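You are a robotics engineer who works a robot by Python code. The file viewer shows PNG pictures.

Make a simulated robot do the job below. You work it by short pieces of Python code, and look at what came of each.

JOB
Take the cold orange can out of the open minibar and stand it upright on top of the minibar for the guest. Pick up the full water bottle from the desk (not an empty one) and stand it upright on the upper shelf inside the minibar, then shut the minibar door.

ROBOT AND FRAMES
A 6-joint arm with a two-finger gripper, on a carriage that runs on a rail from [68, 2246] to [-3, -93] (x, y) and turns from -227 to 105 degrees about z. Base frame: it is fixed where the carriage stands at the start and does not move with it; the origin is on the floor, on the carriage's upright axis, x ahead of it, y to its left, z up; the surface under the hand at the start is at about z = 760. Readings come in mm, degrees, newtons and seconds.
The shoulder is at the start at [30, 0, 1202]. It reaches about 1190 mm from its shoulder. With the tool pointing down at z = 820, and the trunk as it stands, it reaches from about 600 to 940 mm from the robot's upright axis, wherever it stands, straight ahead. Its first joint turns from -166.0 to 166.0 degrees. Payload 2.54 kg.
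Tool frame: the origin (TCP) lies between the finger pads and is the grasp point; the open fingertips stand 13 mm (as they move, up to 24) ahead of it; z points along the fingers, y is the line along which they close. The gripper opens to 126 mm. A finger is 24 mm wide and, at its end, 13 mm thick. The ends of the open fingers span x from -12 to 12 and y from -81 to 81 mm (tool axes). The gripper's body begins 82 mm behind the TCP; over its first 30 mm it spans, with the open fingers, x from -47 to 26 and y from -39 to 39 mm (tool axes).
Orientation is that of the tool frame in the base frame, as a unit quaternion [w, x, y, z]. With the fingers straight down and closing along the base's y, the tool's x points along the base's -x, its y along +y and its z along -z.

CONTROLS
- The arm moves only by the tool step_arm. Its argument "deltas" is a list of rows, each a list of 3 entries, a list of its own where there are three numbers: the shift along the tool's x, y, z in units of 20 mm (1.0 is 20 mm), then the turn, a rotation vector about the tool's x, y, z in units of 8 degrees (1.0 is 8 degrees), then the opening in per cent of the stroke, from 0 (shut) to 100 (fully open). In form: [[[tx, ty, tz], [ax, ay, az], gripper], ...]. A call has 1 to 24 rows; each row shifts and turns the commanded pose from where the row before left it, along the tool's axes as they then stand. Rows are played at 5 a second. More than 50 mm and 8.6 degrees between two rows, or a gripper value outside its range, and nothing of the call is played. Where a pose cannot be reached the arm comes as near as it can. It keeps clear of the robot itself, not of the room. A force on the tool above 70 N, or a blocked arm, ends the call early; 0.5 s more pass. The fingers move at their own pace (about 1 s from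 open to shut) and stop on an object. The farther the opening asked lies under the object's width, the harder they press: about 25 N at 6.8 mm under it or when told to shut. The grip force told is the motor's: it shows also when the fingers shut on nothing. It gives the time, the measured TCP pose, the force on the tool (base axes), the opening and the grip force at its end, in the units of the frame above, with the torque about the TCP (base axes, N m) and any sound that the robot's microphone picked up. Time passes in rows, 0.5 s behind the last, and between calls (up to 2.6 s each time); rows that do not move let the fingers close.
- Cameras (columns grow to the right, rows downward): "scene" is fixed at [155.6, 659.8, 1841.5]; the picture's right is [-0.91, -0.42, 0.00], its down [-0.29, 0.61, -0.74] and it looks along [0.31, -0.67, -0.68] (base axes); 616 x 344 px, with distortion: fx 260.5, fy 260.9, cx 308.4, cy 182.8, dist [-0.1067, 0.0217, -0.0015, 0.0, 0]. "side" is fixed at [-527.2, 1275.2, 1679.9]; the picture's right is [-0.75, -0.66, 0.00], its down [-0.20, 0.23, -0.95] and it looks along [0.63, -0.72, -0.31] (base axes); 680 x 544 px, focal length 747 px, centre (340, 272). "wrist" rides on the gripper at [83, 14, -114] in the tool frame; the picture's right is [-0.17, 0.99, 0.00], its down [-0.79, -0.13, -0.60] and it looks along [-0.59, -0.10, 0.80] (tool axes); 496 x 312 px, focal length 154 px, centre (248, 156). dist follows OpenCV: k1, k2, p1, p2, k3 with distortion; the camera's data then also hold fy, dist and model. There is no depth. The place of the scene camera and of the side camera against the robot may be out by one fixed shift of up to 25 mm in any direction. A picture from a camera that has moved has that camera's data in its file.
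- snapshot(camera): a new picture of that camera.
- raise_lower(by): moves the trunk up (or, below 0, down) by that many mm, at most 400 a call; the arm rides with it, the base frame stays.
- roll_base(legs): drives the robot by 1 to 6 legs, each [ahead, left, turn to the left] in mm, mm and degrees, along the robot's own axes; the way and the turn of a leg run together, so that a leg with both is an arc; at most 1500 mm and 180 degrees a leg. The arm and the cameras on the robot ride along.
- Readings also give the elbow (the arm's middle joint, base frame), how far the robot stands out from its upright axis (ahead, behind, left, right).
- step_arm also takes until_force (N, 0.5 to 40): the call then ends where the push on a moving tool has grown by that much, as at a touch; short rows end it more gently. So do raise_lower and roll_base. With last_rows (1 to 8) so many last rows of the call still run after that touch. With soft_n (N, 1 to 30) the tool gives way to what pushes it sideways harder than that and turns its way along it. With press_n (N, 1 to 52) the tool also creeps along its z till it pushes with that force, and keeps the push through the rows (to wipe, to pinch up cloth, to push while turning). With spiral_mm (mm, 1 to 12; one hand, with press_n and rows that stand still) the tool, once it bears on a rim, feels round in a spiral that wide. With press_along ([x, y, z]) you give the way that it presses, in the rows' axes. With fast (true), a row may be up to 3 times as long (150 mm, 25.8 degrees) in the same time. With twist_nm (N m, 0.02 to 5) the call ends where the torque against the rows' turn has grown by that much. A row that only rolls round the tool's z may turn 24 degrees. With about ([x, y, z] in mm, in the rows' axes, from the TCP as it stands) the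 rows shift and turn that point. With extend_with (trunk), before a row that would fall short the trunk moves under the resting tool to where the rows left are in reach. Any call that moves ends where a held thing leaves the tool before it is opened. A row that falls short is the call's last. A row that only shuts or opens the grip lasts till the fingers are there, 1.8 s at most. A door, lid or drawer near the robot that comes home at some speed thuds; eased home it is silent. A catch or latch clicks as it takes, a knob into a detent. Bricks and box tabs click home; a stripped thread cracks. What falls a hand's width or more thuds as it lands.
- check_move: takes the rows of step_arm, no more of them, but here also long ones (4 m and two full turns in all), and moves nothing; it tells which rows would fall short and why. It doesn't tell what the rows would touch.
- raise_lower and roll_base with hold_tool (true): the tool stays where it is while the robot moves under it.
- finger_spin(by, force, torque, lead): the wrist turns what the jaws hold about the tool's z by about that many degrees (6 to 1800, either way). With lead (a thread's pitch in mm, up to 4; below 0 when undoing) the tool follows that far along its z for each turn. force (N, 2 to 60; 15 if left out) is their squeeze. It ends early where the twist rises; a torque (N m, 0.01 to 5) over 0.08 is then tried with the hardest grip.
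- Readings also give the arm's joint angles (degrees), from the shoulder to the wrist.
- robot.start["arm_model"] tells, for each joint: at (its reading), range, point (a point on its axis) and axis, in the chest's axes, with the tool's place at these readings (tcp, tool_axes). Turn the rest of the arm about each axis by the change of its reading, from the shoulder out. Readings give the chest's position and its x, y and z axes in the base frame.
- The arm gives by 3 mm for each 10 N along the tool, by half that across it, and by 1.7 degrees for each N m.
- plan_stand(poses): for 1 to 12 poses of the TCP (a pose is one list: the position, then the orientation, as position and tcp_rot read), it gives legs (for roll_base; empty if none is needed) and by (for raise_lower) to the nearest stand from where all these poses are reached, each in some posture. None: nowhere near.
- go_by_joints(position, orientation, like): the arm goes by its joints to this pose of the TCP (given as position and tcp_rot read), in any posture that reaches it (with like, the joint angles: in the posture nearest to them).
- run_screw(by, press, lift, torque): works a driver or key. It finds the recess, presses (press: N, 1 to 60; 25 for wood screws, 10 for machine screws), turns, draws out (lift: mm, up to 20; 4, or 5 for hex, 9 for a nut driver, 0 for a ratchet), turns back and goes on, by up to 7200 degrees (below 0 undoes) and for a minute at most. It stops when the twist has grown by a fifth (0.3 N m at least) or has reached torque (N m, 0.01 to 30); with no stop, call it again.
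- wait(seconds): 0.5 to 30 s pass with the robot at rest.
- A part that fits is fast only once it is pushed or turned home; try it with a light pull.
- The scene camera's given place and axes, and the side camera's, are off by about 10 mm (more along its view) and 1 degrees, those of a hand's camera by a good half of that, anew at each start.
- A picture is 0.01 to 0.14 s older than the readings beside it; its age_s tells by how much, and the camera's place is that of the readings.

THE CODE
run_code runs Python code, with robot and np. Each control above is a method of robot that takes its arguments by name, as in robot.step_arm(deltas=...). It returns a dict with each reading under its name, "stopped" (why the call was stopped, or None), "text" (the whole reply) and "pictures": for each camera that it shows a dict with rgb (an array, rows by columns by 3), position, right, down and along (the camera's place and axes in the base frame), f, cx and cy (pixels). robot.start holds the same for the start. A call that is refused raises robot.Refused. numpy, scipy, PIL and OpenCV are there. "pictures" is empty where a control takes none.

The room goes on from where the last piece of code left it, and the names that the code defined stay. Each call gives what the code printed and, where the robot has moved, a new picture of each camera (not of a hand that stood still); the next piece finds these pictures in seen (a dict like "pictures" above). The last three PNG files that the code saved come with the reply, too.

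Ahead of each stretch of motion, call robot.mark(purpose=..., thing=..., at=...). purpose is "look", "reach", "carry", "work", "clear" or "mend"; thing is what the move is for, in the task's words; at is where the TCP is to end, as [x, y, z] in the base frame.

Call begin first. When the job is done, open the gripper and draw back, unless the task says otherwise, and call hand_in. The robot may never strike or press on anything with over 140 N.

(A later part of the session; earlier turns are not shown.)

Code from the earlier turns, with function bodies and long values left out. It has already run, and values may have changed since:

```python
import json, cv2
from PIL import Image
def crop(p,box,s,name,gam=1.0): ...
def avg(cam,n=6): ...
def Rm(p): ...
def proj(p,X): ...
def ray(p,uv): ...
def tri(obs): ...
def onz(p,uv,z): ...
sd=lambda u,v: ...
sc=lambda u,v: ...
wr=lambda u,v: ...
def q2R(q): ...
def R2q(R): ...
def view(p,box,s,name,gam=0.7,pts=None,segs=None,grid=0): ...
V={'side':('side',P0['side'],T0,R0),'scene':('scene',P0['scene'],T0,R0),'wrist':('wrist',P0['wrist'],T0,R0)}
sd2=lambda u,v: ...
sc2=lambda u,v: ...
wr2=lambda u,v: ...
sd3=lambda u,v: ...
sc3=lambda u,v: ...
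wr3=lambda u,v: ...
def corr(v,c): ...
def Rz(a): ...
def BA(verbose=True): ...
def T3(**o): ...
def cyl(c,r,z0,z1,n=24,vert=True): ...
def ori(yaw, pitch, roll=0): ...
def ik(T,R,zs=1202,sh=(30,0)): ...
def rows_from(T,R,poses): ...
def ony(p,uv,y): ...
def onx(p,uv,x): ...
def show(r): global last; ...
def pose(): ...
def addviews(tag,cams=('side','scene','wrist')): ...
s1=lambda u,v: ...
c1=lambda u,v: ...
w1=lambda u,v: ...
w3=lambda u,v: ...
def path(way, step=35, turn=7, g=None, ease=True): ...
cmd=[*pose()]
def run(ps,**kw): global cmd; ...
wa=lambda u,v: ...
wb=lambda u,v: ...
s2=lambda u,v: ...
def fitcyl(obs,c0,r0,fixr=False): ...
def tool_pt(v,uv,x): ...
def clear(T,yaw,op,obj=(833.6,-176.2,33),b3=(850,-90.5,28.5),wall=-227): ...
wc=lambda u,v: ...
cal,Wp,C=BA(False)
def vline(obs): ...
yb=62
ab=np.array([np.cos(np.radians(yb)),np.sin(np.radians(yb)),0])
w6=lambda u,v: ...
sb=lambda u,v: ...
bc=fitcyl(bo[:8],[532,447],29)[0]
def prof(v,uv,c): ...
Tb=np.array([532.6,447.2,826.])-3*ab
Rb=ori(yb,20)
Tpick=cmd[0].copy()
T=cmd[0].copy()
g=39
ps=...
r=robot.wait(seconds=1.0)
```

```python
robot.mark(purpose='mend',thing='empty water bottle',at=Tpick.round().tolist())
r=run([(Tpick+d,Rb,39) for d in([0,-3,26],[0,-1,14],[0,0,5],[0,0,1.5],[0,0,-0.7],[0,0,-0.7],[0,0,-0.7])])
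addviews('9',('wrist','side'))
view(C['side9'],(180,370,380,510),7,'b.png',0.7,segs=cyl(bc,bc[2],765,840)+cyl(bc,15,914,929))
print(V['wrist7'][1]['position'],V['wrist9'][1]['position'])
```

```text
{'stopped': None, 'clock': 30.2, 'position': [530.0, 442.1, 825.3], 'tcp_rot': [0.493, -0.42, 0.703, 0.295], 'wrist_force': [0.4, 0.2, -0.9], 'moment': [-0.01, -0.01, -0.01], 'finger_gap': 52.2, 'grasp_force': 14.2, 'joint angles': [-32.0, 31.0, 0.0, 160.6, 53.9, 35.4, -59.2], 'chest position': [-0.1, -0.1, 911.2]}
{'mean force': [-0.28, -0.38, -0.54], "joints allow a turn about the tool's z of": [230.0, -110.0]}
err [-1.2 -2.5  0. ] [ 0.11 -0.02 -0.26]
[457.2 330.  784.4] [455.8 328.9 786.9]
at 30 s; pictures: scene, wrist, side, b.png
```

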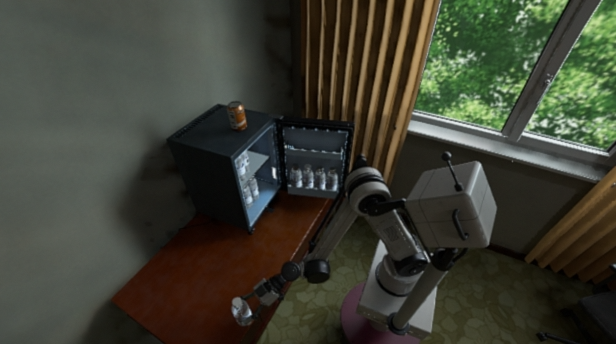

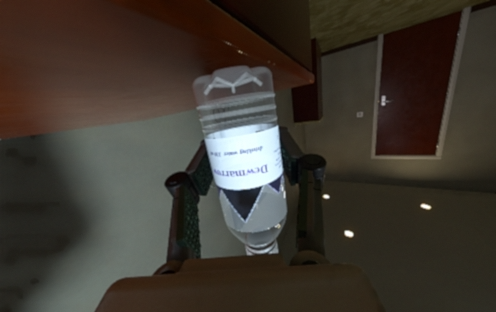

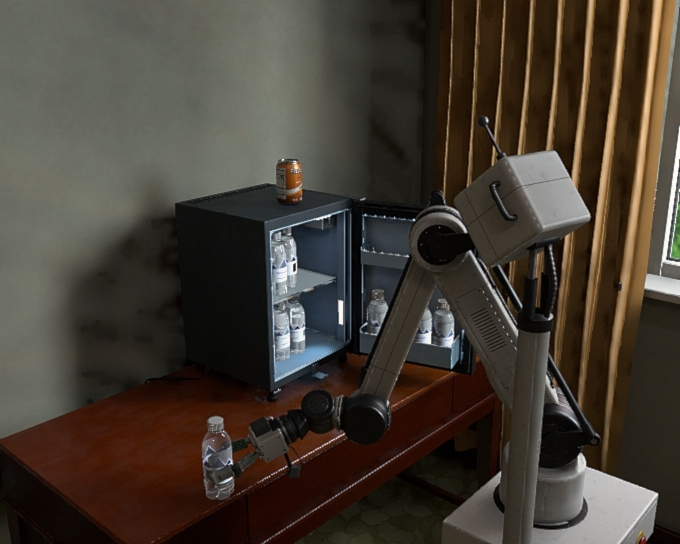

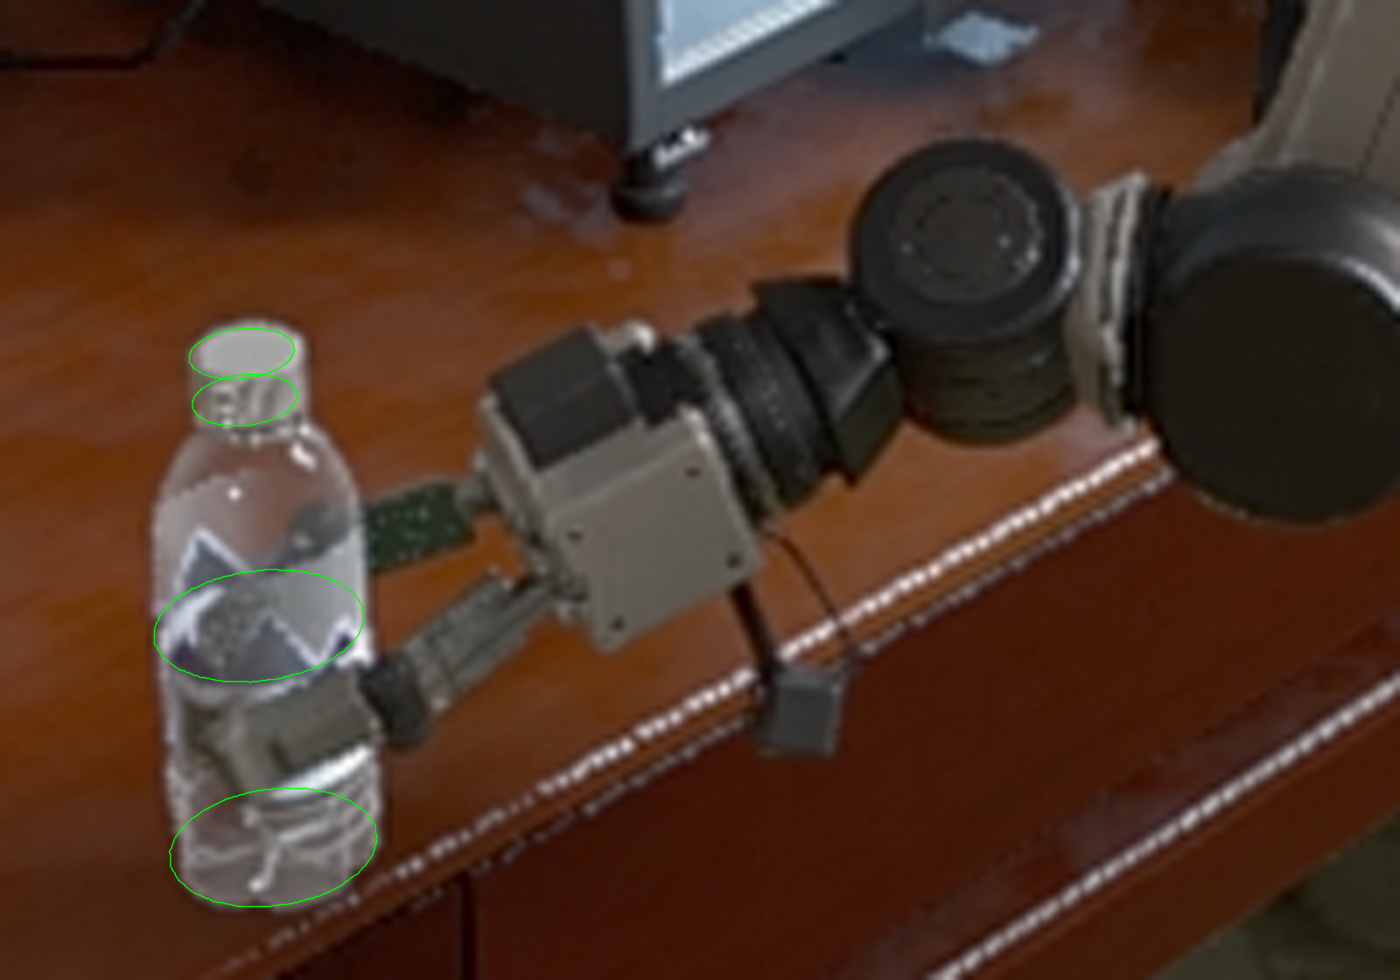

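```python
T=cmd[0]+[1.8,1.5,-2.4]; g=72
ps0=[(T,Rb,39),(T,Rb,39),(T,Rb,48),(T,Rb,58),(T,Rb,g)]
ps1=[(T-d*ab+[0,0,h],Rb,g) for d,h in((10,2),(30,8),(55,18),(80,35))]
ps2=path([[*ps1[-1][0],yb,20,g],[470,270,955,50,27,g],[420,0,1170,8,52,g],[365,-240,1295,-28,65,g],[345,-440,1290,-45,66,g]],step=48,turn=8.2)
for p in ps2: print(p[0].round(),ik(p[0],p[1],911))
print(len(ps2))
c=robot.check_move(deltas=rows_from(cmd[0],cmd[1],ps2))['text']; print(c)
robot.mark(purpose='clear',thing='empty water bottle',at=ps1[-1][0].round().tolist())
r=run(ps0+ps1)
if c.startswith('every') and not r['stopped']:
    robot.mark(purpose='look',thing='full water bottle',at=[345,-440,1290])
    r=run(ps2)
    addviews('10')
    view(C['wrist10'],(0,0,496,312),3,'a.png',0.7)
```

```text
[493. 364. 868.] [-26.  19. 158.  57.  40. -63.]
[487. 342. 889.] [-24.  12. 154.  54.  40. -61.]
[479. 309. 921.] [-22.   2. 146.  50.  40. -57.]
[471. 275. 951.] [-20.  -8. 136.  45.  40. -53.]
[464. 240. 981.] [-18. -17. 126.  40.  40. -48.]
[ 457.  205. 1011.] [-15. -24. 116.  34.  41. -42.]
[ 451.  170. 1041.] [-13. -30. 107.  28.  42. -35.]
[ 445.  135. 1071.] [-10. -33.  99.  22.  44. -29.]
[ 439.   99. 1100.] [ -7. -35.  92.  17.  46. -24.]
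[ 432.   62. 1127.] [ -3. -36.  86.  13.  49. -20.]
[ 425.   25. 1154.] [  1. -36.  82.  11.  51. -17.]
[ 417.  -14. 1179.] [  7. -35.  78.   9.  54. -15.]
[ 408.  -51. 1205.] [ 12. -33.  74.   8.  56. -14.]
[ 399.  -88. 1232.] [ 17. -31.  70.   7.  59. -12.]
[ 389. -126. 1256.] [ 22. -29.  67.   6.  61. -11.]
[ 379. -166. 1278.] [ 28. -26.  65.   5.  63. -11.]
[ 370. -209. 1292.] [ 34. -23.  64.   5.  65. -11.]
[ 363. -255. 1295.] [ 40. -20.  65.   5.  66. -11.]
[ 357. -301. 1295.] [ 45. -17.  66.   5.  66. -12.]
[ 352. -347. 1294.] [ 49. -13.  67.   5.  66. -12.]
[ 348. -394. 1293.] [ 53.  -9.  68.   5.  66. -12.]
[ 346. -425. 1291.] [ 55.  -6.  69.   5.  66. -12.]
[ 345. -440. 1290.] [ 56.  -5.  69.   5.  67. -12.]
23
would fall short: row 18, 19, 20, 21, 22, 23 (row 18: the arm would meet the robot's body; short by 30.0 mm and 4.0 degrees; another posture of the arm reaches the last pose; with extend_with the robot looks for a place from which the rows are in reach)
{'stopped': None, 'clock': 33.2, 'position': [495.8, 374.6, 857.4], 'tcp_rot': [0.492, -0.42, 0.703, 0.296], 'wrist_force': [-0.5, 0.6, -0.4], 'moment': [0.0, 0.04, -0.01], 'finger_gap': 89.2, 'grasp_force': 0.1, 'joint angles': [-26.4, 21.7, 0.0, 160.5, 58.0, 40.1, -64.3], 'chest position': [-0.1, -0.1, 911.2]}
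{"joints allow a turn about the tool's z of": [230.0, -100.0]}
err [ 0.4 -0.8 -0.5] [ 0.14  0.11 -0.17]
at 33 s; pictures: scene, wrist, side
```

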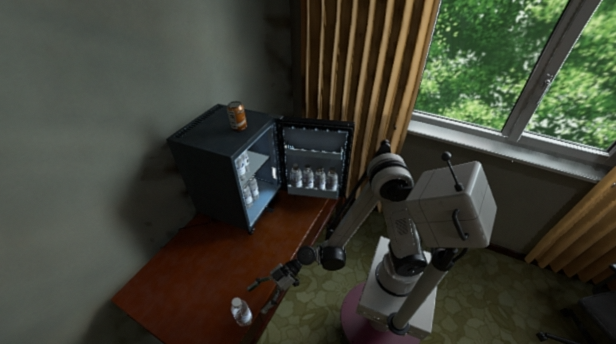

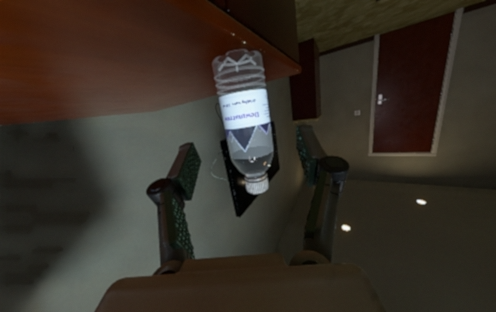

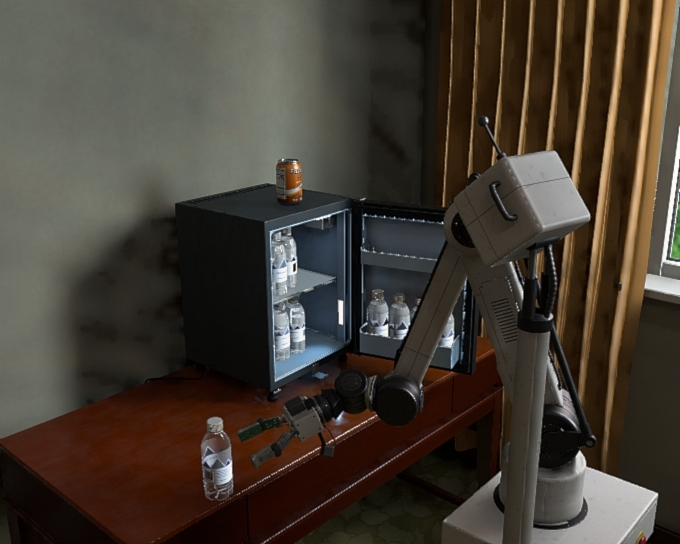

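```python
def emu(ps,y,th,dz=0):
    Q=Rz(-th); return [(Q@(np.array(T,float)-[y*0.03,y,dz]),Q@R,g) for T,R,g in ps]
def chk(ps,y=0,th=0,dz=0):
    lead=[(np.array([600,100,1100.]),ori(10,30),72)]
    return robot.check_move(deltas=rows_from(cmd[0],cmd[1],lead+emu(ps,y,th,dz)))['text'][:170]
tests={'look':[([420,-240,1295],ori(-28,65),72),([345,-440,1290],ori(-45,66),72)],
'grasp':[([450,-500,900],ori(-15,20),72),([550,-520,826],ori(-15,20),72),([680,-520,826],ori(-10,20),72)],
'over':[([540,-480,1340],ori(-20,20),72),([600,-300,1340],ori(-20,20),72),([620,-100,1300],ori(-20,20),72),([660,-100,1090],ori(-20,20),72),([826,-160,1078],ori(-20,20),72)],
'door':[([440,-380,1200],ori(-30,80),72),([410,-200,1200],ori(-20,80),72),([500,-30,1200],ori(0,80),72),([690,50,1200],ori(0,80),72)]}
for y,th in((0,0),(-90,0),(-90,-15),(-90,-30),(-90,-45)):
    print(y,th)
    for k,ps in tests.items(): print('   ',k,chk(ps,y,th))
print('head',T3(side1=(454,201),scene1=(408,191)),T3(side1=(591,218),scene1=(488,247)),'pole',onz(C['side'],(526,422),1024).round())
```

```text
0 0
    look would fall short: row 3 (row 3: the arm would meet the robot's body; short by 203.0 mm and 17.0 degrees; another posture of the arm reaches the last pose; with extend_wit
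    grasp would fall short: row 2, 3 (row 2: the arm would meet the robot's body; short by 326.0 mm and 13.0 degrees; another posture of the arm reaches the last pose; with extend_
    over would fall short: row 2, 3 (row 2: the arm would meet the robot's body; short by 252.0 mm and 12.0 degrees; another posture of the arm reaches the last pose; with extend_
    door every row is in reach
-90 0
    look would fall short: row 3 (row 3: the arm would meet the robot's body; short by 105.0 mm and 9.0 degrees; no clear posture reaches the last pose from here; it does with the
    grasp would fall short: row 2 (row 2: the arm would meet the robot's body; short by 227.0 mm and 11.0 degrees; another posture of the arm reaches the last pose; with extend_wit
    over would fall short: row 2, 3 (row 2: the arm would meet the robot's body; short by 145.0 mm and 9.0 degrees; another posture of the arm reaches the last pose; with extend_w
    door every row is in reach
-90 -15
    look every row is in reach
    grasp every row is in reach
    over every row is in reach
    door every row is in reach
-90 -30
    look every row is in reach
    grasp every row is in reach
    over would fall short: row 6 (row 6: the arm would meet the robot's body; short by 72.0 mm and 0.0 degrees; the last pose is in reach with the trunk moved by 50.0 mm; with ext
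    door would fall short: row 4, 5 (row 4: the arm would meet the robot's body; short by 26.0 mm and 3.0 degrees; the last pose is in reach with the trunk moved by -100.0 mm; wit
-90 -45
    look every row is in reach
    grasp every row is in reach
    over would fall short: row 4, 5, 6 (row 4: the arm would meet the robot's body; short by 130.0 mm and 0.0 degrees; the last pose is in reach with the trunk moved by 100.0 mm; 
    door would fall short: row 4, 5 (row 4: the arm would meet the robot's body; short by 161.0 mm and 17.0 degrees; no clear posture reaches the last pose from here; it does with
head (array([ 130.,  209., 1401.]), [[5.2, -4.3], [-4.0, 3.1]]) (array([ -90.,  234., 1380.]), [[-17.3, 13.8], [13.9, -8.0]]) pole [ -25.  211. 1024.]
at 33 s; pictures: scene, wrist, side
```

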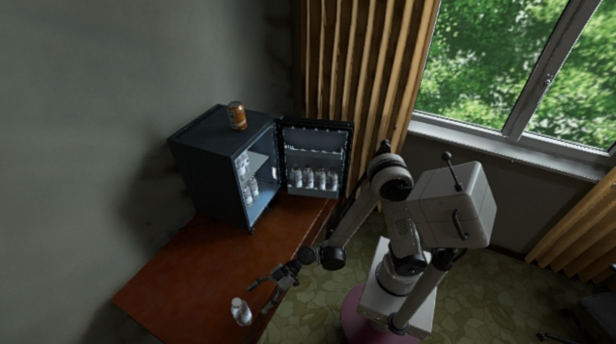

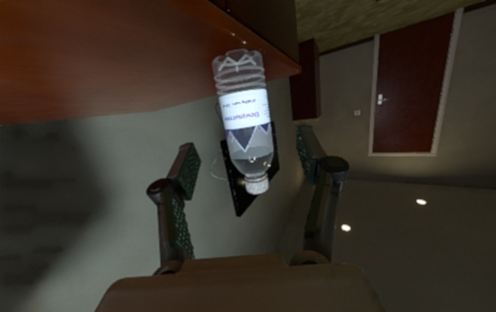

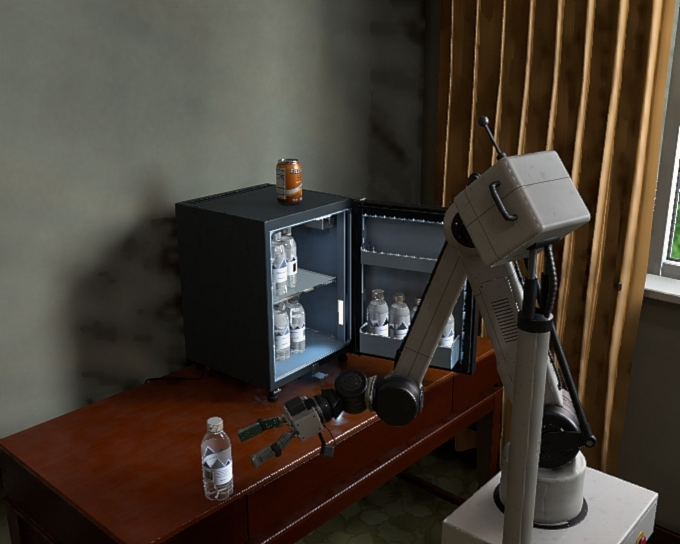

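```python
res={k:chk(ps,-90,-18) for k,ps in tests.items()}; print(res)
if all(v.startswith('every') for v in res.values()):
    robot.mark(purpose='reach',thing='full water bottle',at=[345,-460,1290])
    r=robot.roll_base(legs=[[11,-91,-18]]); show(r); print(r['text'])
    cmd=[*pose()]
    T,R=pose(); yw=np.degrees(np.arctan2(R[1,2],R[0,2])); print(yw)
    g=72
    ps2=path([[*T,yw,20,g],[520,20,1050,20,38,g],[440,-130,1235,-8,56,g],[380,-290,1298,-30,65,g],[345,-460,1290,-42,66,g]],step=48,turn=8.2)
    print(len(ps2),robot.check_move(deltas=rows_from(cmd[0],cmd[1],ps2))['text'])
    print([p[0].round().tolist() for p in ps2])
```

```text
{'look': 'every row is in reach', 'grasp': 'every row is in reach', 'over': 'every row is in reach', 'door': "would fall short: row 5 (row 5: the arm would meet the robot's body; short by 45.0 mm and 0.0 degrees; another posture of the arm reaches the last pose; with extend_with "}
at 33 s; pictures: scene, wrist, side
```

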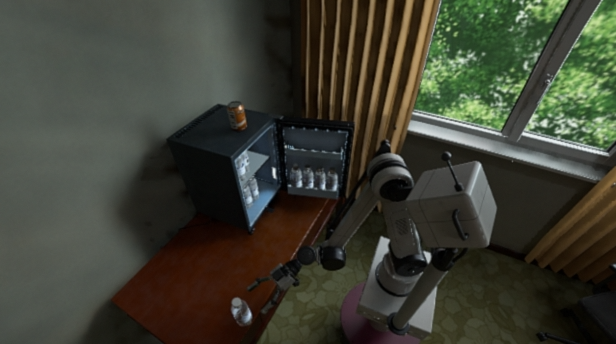

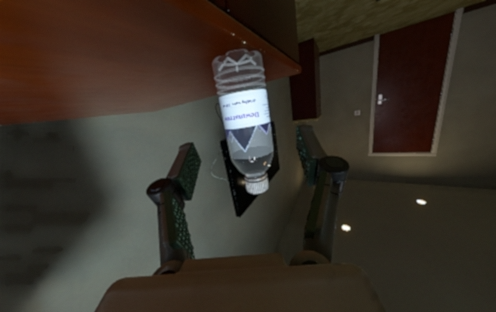

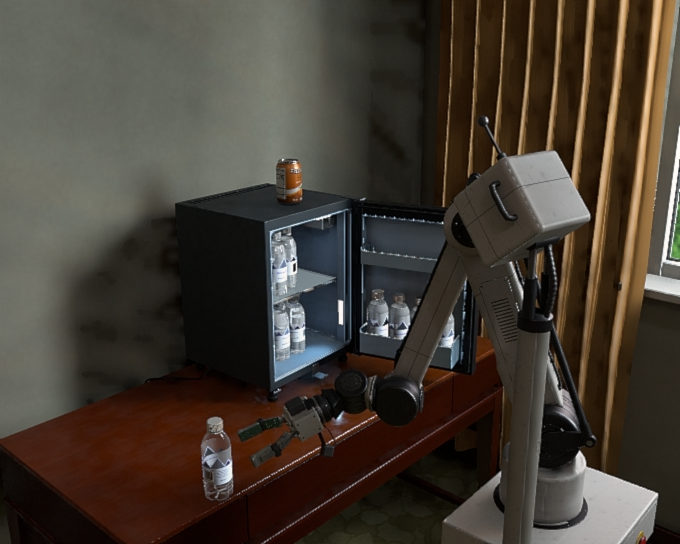

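```python
robot.mark(purpose='reach',thing='full water bottle',at=[345,-450,1290])
r=robot.roll_base(legs=[[9,-91,-15]]); show(r); print(r['robot x, y, heading'],r['stands out'])
cmd=[*pose()]
T,R=pose(); yw=np.degrees(np.arctan2(R[1,2],R[0,2])); print(yw)
g=72
ps2=path([[*T,yw,20,g],[515,40,1050,22,38,g],[440,-130,1240,-8,56,g],[380,-290,1298,-30,65,g],[350,-450,1290,-44,66,g]],step=48,turn=8.2)
c=robot.check_move(deltas=rows_from(cmd[0],cmd[1],ps2))['text']; print(len(ps2),c)
print([p[0].round().tolist() for p in ps2])
if c.startswith('every') and not r['stopped']:
    robot.mark(purpose='look',thing='full water bottle',at=[350,-450,1290])
    r=run(ps2)
    addviews('10')
    view(C['wrist10'],(0,0,496,312),3,'a.png',0.7)
```

```text
{'stopped': None, 'clock': 34.6, 'position': [572.1, 145.0, 856.7], 'tcp_rot': [0.525, -0.331, 0.749, 0.23], 'wrist_force': [-0.3, 0.0, -0.5], 'moment': [0.0, 0.0, 0.01], 'finger_gap': 89.2, 'grasp_force': 0.1, 'joint angles': [-26.4, 21.7, 0.0, 160.4, 58.0, 40.2, -64.7], 'chest position': [-2.0, -92.7, 912.6]}
[-3.3, -92.3, -14.5] [558.0, 702.0, 2533.0, 255.0]
47.499713895331226
20 every row is in reach
[[568.0, 139.0, 871.0], [561.0, 127.0, 898.0], [550.0, 107.0, 939.0], [538.0, 85.0, 979.0], [526.0, 62.0, 1017.0], [513.0, 37.0, 1055.0], [501.0, 11.0, 1092.0], [489.0, -15.0, 1128.0], [476.0, -44.0, 1163.0], [463.0, -74.0, 1196.0], [449.0, -108.0, 1225.0], [434.0, -145.0, 1249.0], [417.0, -184.0, 1269.0], [401.0, -224.0, 1286.0], [386.0, -267.0, 1296.0], [375.0, -312.0, 1298.0], [364.0, -358.0, 1297.0], [356.0, -404.0, 1295.0], [352.0, -435.0, 1292.0], [350.0, -450.0, 1290.0]]
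{'stopped': None, 'clock': 39.1, 'position': [344.6, -448.8, 1290.3], 'tcp_rot': [0.194, 0.368, 0.906, -0.079], 'wrist_force': [-0.3, -0.5, 0.5], 'moment': [-0.01, 0.01, -0.01], 'finger_gap': 89.2, 'grasp_force': 0.0, 'joint angles': [33.6, -13.4, 0.0, 67.3, 1.8, 66.0, -4.5], 'chest position': [-2.2, -93.2, 912.0]}
{"joints allow a turn about the tool's z of": [170.0, -160.0]}
err [-5.4  1.2  0.3] [-0.14 -0.12 -0.22]
at 39 s; pictures: scene, wrist, side, a.png
```

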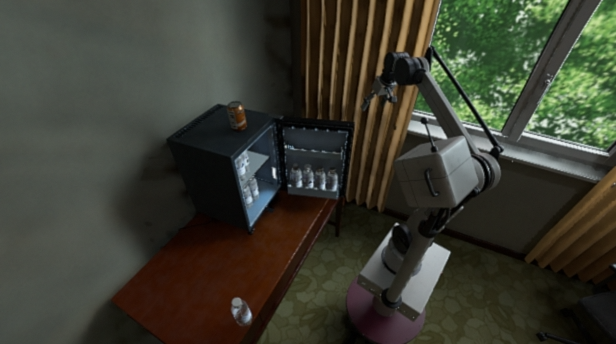

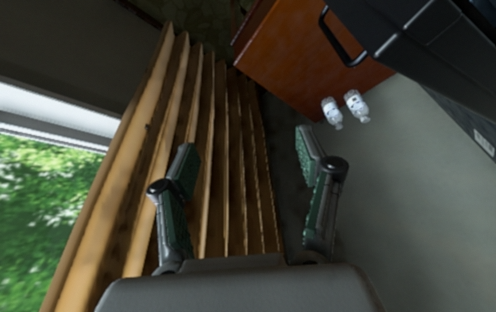

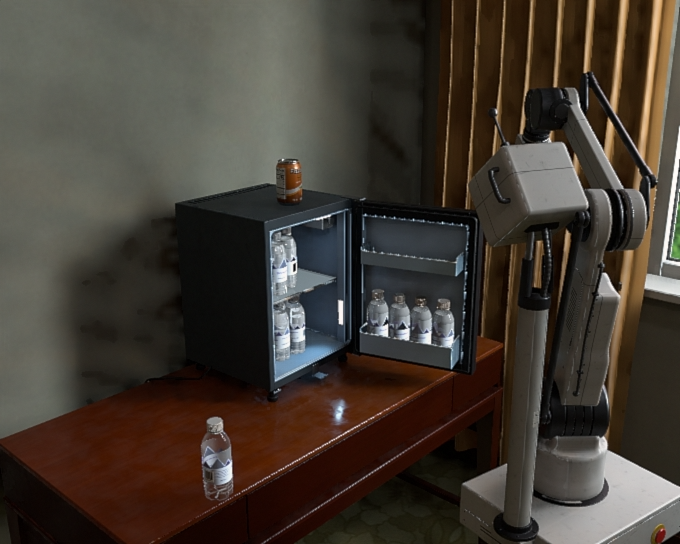

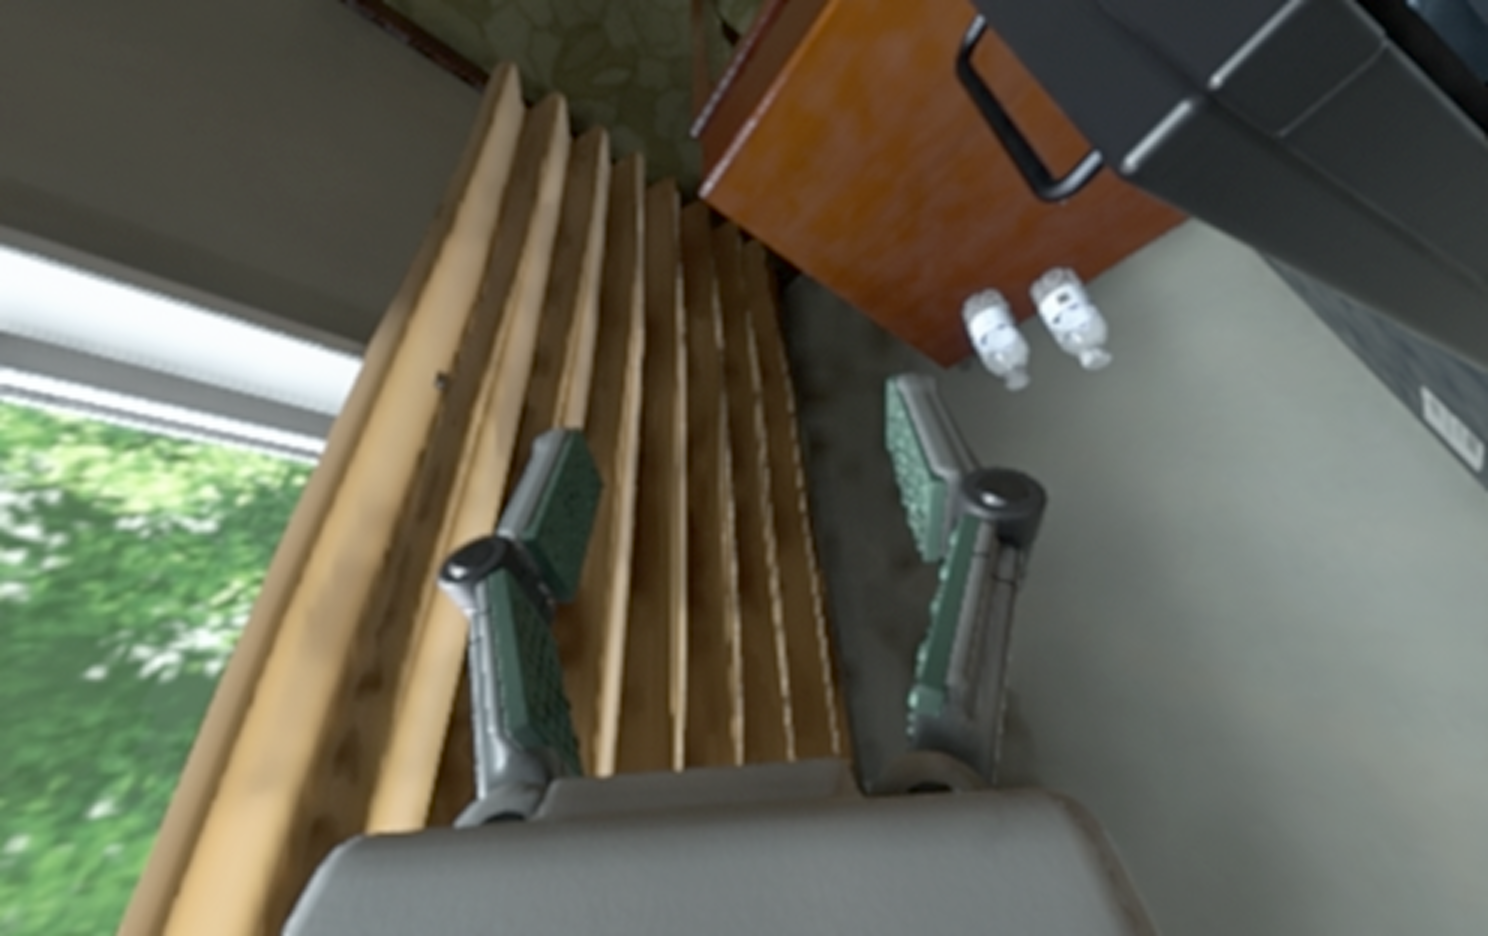

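```python
V['wrist10']=('wrist',avg('wrist',12),*pose()); C['wrist10']=corr(V['wrist10'],cal); p=C['wrist10']
view(p,(312,80,382,140),18,'a.png',1.1)
view(p,(290,0,496,170),7,'b.png',0.6)
for n,uv,z in(('A base',(985,308),757),('A top',(1018,381),929),('B base',(1056,288),757),('B top',(1097,360),929),('desk FR',(700,196),757),('desk BR',(945,368),757),('desk back',(1188,218),757),('door outer top corner',(1122,172),1238),('door outer top',(1250,248),1238),('door inner top corner',(1330,-10),1238),('door outer vertical @800',(975,5),800),('door outer vertical @757',(1122,172),757)):
    print(n,onz(p,w3(*uv),z).round())
print(p['position'])
```

```text
A base [ 974. -526.  757.]
A top [ 956. -523.  929.]
B base [1036. -436.  757.]
B top [1010. -435.  929.]
desk FR [ 472. -640.  757.]
desk BR [1054. -653.  757.]
desk back [1070. -267.  757.]
door outer top corner [ 401. -347. 1238.]
door outer top [ 463. -331. 1238.]
door inner top corner [ 395. -309. 1238.]
door outer vertical @800 [ 571. -333.  800.]
door outer vertical @757 [ 909. -302.  757.]
[ 276.25605782 -357.88068556 1356.51202146]
at 39 s; pictures: a.png, b.png
```

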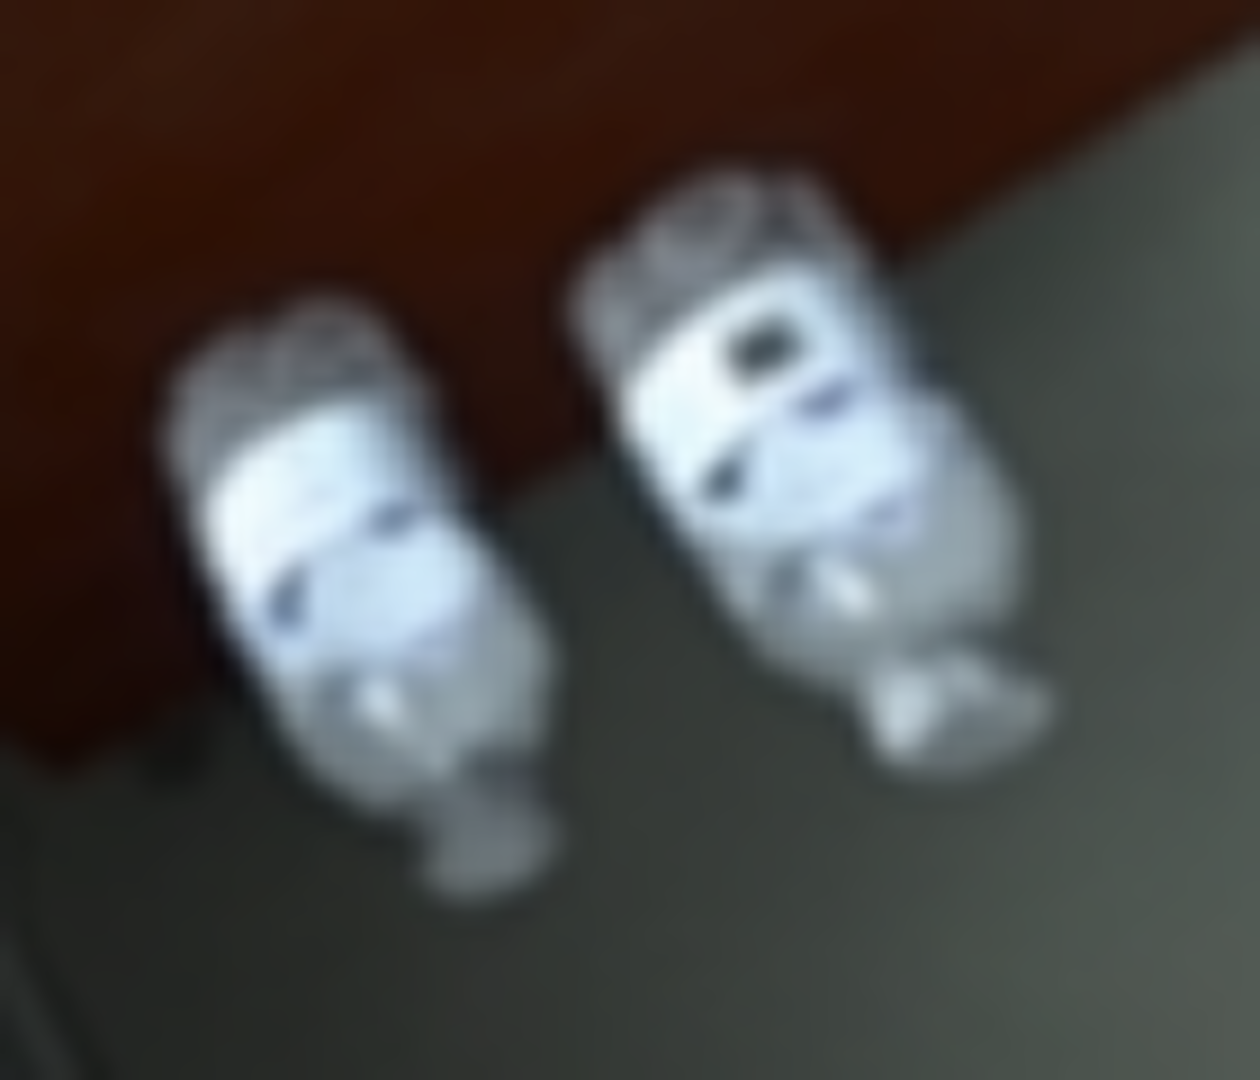

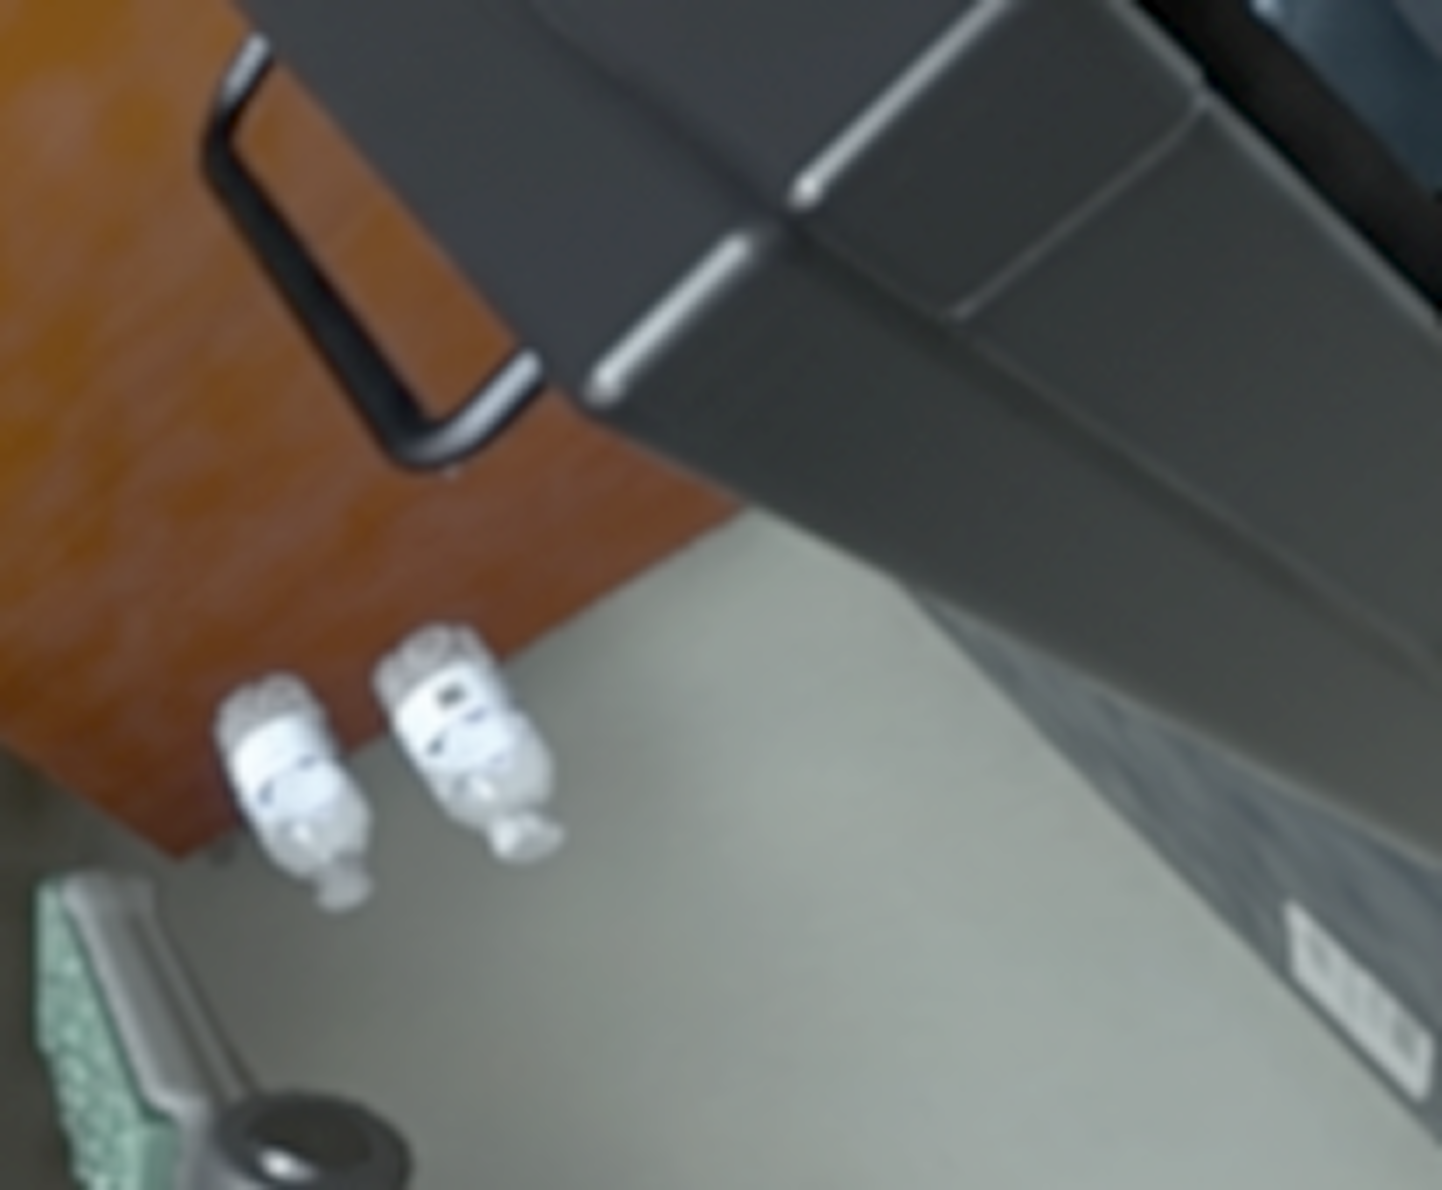

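```python
def cr(p,box,h,gam=0.8,rot=True):
    x0,y0,x1,y1=box; a=(255*(p['rgb'][y0:y1,x0:x1]/255.)**gam).astype(np.uint8); s=h/a.shape[0]
    a=cv2.resize(a,(int(a.shape[1]*s),h),interpolation=cv2.INTER_LANCZOS4); return a[::-1,::-1] if rot else a
Image.fromarray(np.hstack([cr(C['wrist6'],(210,62,285,210),900,0.6),cr(C['wrist8'],(185,58,295,262),900,0.6),cr(C['wrist3'],(370,20,496,275),900,1.5)])).save('a.png')
Image.fromarray(np.vstack([np.hstack([cr(C['wrist10'],(312,80,382,140),540,0.8),cr(C['wrist1'],(322,43,392,103),540,0.8)]),np.hstack([cr(C['wrist1'],(55,70,160,160),540,0.8),cr(C['wrist1'],(170,160,275,250),540,0.8)])])).save('b.png')
# visibility map
def blocked(o,X,c,yaw,half):
    Q=Rz(-yaw); a=Q@(o-c); d=Q@(X-o); t0=(-half-a)/d; t1=(half-a)/d
    lo=np.minimum(t0,t1).max(); hi=np.maximum(t0,t1).min(); return lo<hi and hi>0 and lo<1
boxes=[(np.array([907,-72,1018.]),1.4,np.array([165,174,224.])),(np.array([561,-281,1018.]),16.3,np.array([175,20,222.]))]
for y in range(-620,640,30):
    s=''
    for x in range(500,1080,20):
        vis=0
        for v in('side','scene','wrist','wrist1','wrist10'):
            p=C[v]; H,Wd=p['rgb'].shape[:2]
            for z in(770,840,920):
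                X=np.array([x,y,z],float); u=proj(p,X)[0]
                if (X-p['position'])@p['along']>0 and 0<u[0]<Wd and 0<u[1]<(250 if 'wrist' in v else H) and not any(blocked(p['position'],X,*b) for b in boxes): vis=1
        s+='M' if 738<x<1072 and -246<y<100 else '.' if vis else '#'
    if '#' in s: print('%5d'%y,s)
```

```text
-320 ...##########................
 -290 ........##########...........
 -260 .............#.########......
at 39 s; pictures: a.png, b.png
```

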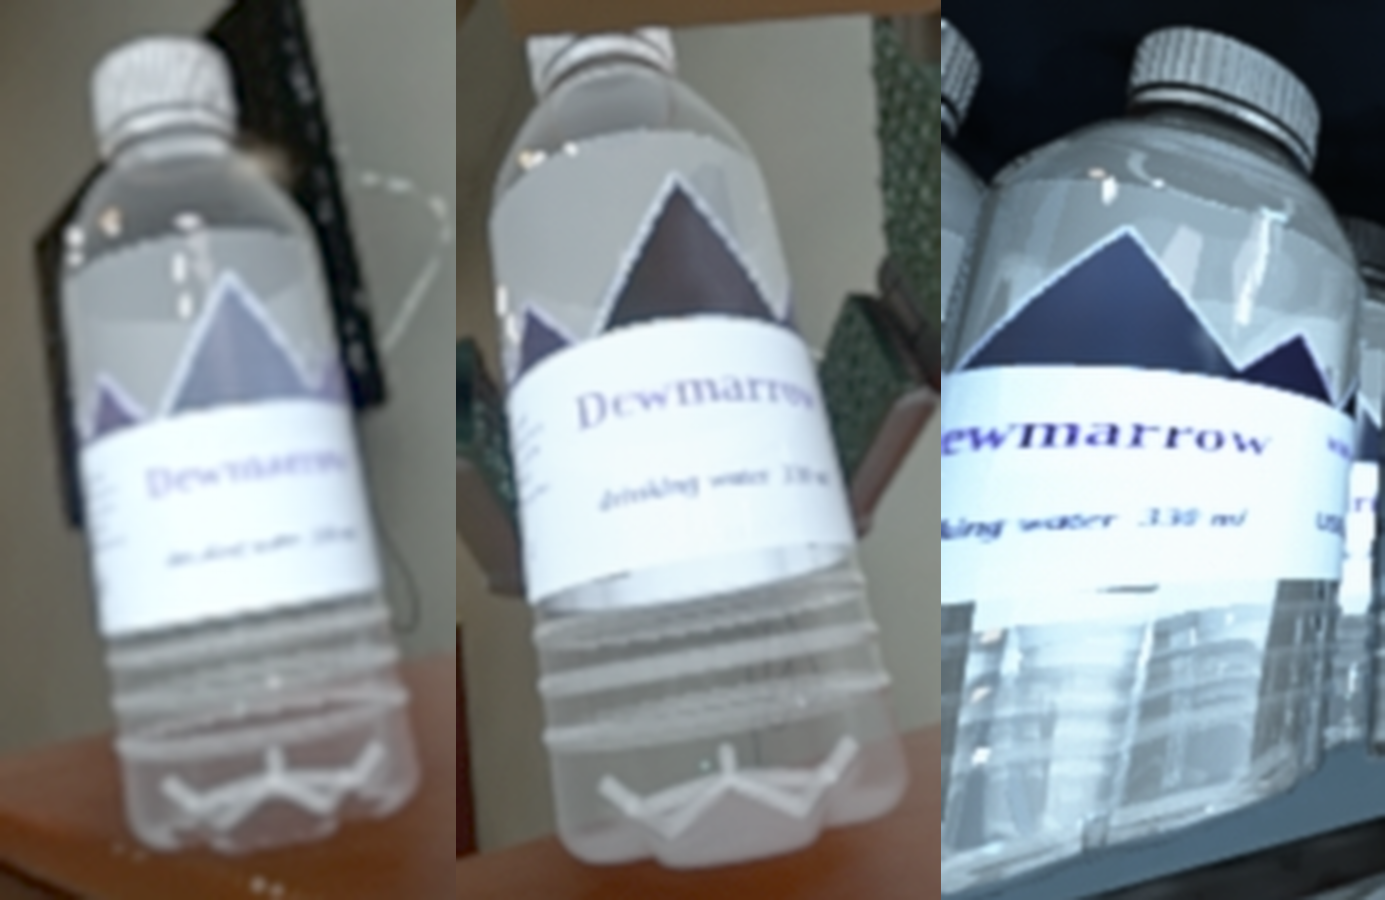

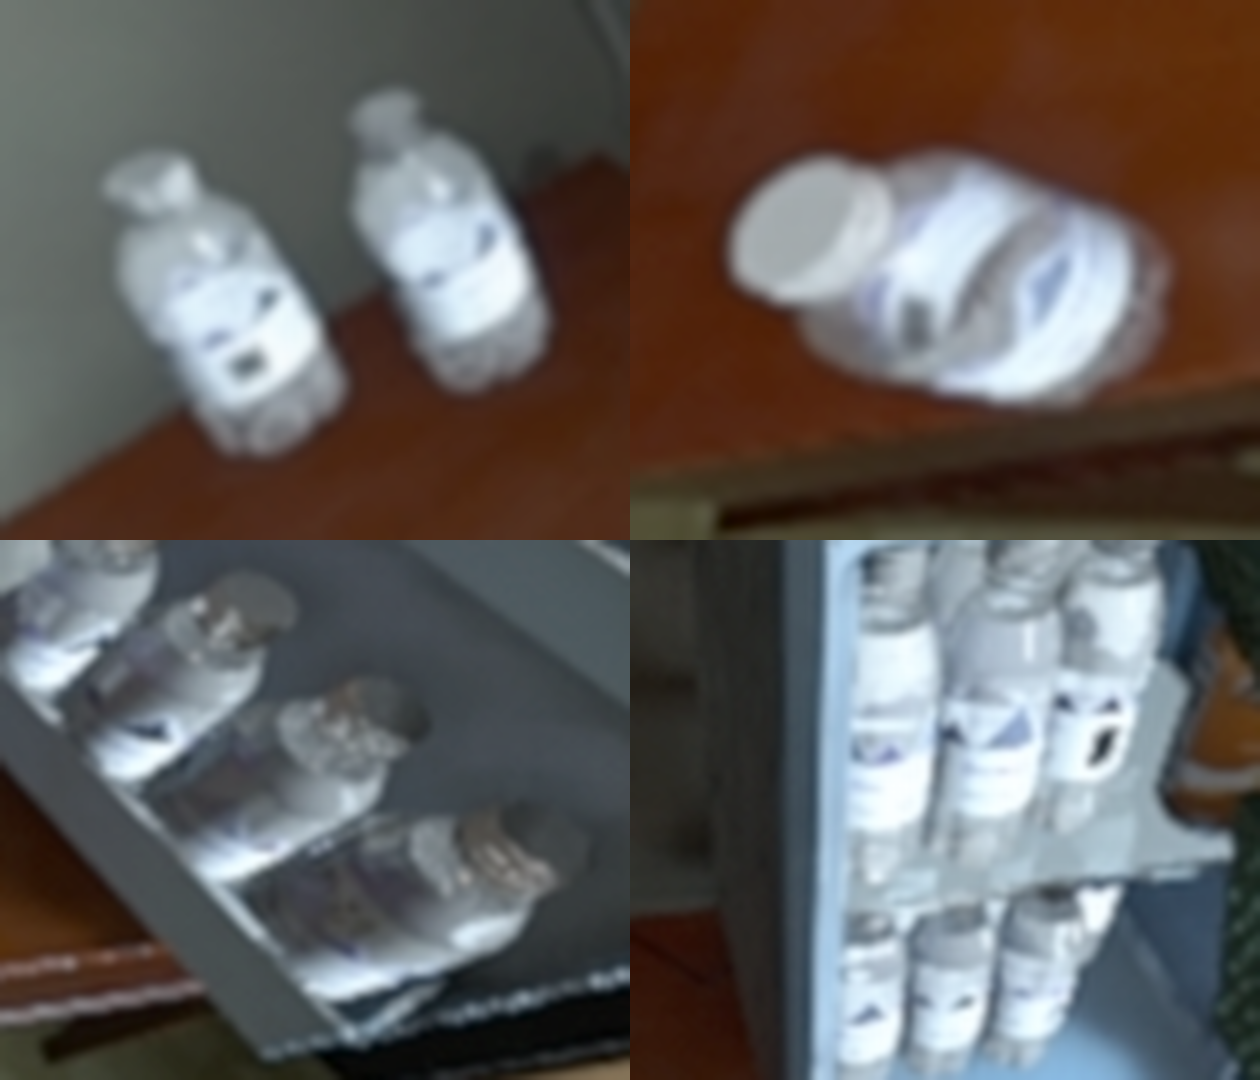

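```python
print(robot.wait(seconds=1.0)['mean force'])
cmd=[*pose()]; g=72
ps=path([[*cmd[0],-44,66,g],[450,-535,1205,-27,53,g],[600,-585,1065,-5,34,g],[740,-590,935,15,20,g]],step=45,turn=8)
for p in ps: print(p[0].round(),ik(p[0],p[1],912,(27,-100)))
c=robot.check_move(deltas=rows_from(cmd[0],cmd[1],ps))['text']; print(len(ps),c)
if c.startswith('every'):
    robot.mark(purpose='look',thing='full water bottle',at=[740,-590,935])
    r=run(ps)
    V['wrist11']=('wrist',avg('wrist',10),*pose()); C['wrist11']=corr(V['wrist11'],cal)
    U=proj(C['wrist11'],[[965,-525,757],[965,-525,929],[1022,-436,757],[1022,-436,929]]); print(U)
    lo=(U.min(0)-28).astype(int); hi=(U.max(0)+28).astype(int)
    view(C['wrist11'],(max(lo[0],0),max(lo[1],0),hi[0],hi[1]),9,'a.png',0.9)
```

```text
[0.01, 0.25, 0.06]
[ 353. -458. 1284.] [ 49. -13.  69.   3.  65.  -7.]
[ 371. -476. 1270.] [ 50. -11.  72.   5.  63. -11.]
[ 399. -501. 1248.] [ 50.  -9.  76.   9.  61. -18.]
[ 428. -523. 1224.] [ 51.  -7.  81.  14.  58. -25.]
[ 459. -539. 1197.] [ 51.  -4.  87.  19.  56. -31.]
[ 489. -553. 1170.] [ 52.  -1.  92.  25.  55. -38.]
[ 519. -566. 1141.] [ 52.   3.  97.  31.  54. -45.]
[ 550. -576. 1112.] [ 52.   7. 103.  37.  54. -52.]
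[ 581. -583. 1083.] [ 51.  12. 108.  43.  54. -58.]
[ 613. -586. 1053.] [ 51.  17. 113.  49.  55. -64.]
[ 645. -588. 1024.] [ 50.  23. 117.  54.  57. -69.]
[ 676. -589.  994.] [ 49.  29. 120.  59.  59. -73.]
[ 708. -590.  965.] [ 49.  35. 122.  64.  62. -77.]
[ 729. -590.  945.] [ 48.  40. 123.  66.  63. -79.]
[ 740. -590.  935.] [ 48.  42. 124.  68.  64. -80.]
15 every row is in reach
{'stopped': None, 'clock': 40.7, 'position': [351.5, -456.7, 1286.1], 'tcp_rot': [0.199, 0.36, 0.908, -0.078], 'wrist_force': [-0.1, 0.0, -0.1], 'moment': [0.02, 0.01, 0.03], 'finger_gap': 89.2, 'grasp_force': 0.1, 'joint angles': [34.1, -12.9, 0.0, 68.3, 2.7, 65.4, -6.2], 'chest position': [-2.3, -93.1, 912.0]}
{'out of reach, approached as far as the arm can': "row 1 (row 1: the arm would meet the robot's body; short by 5.0 mm and 1.0 degrees)", "joints allow a turn about the tool's z of": [170.0, -160.0]}
err [-388.5  133.3  351.1] [ 11.61  45.78 -55.02]
[[326.61804919  99.9065033 ]
 [338.91333004 126.46541452]
 [349.8332276   92.9995939 ]
 [365.50841957 119.78123816]]
at 41 s; pictures: scene, wrist, side, a.png
```

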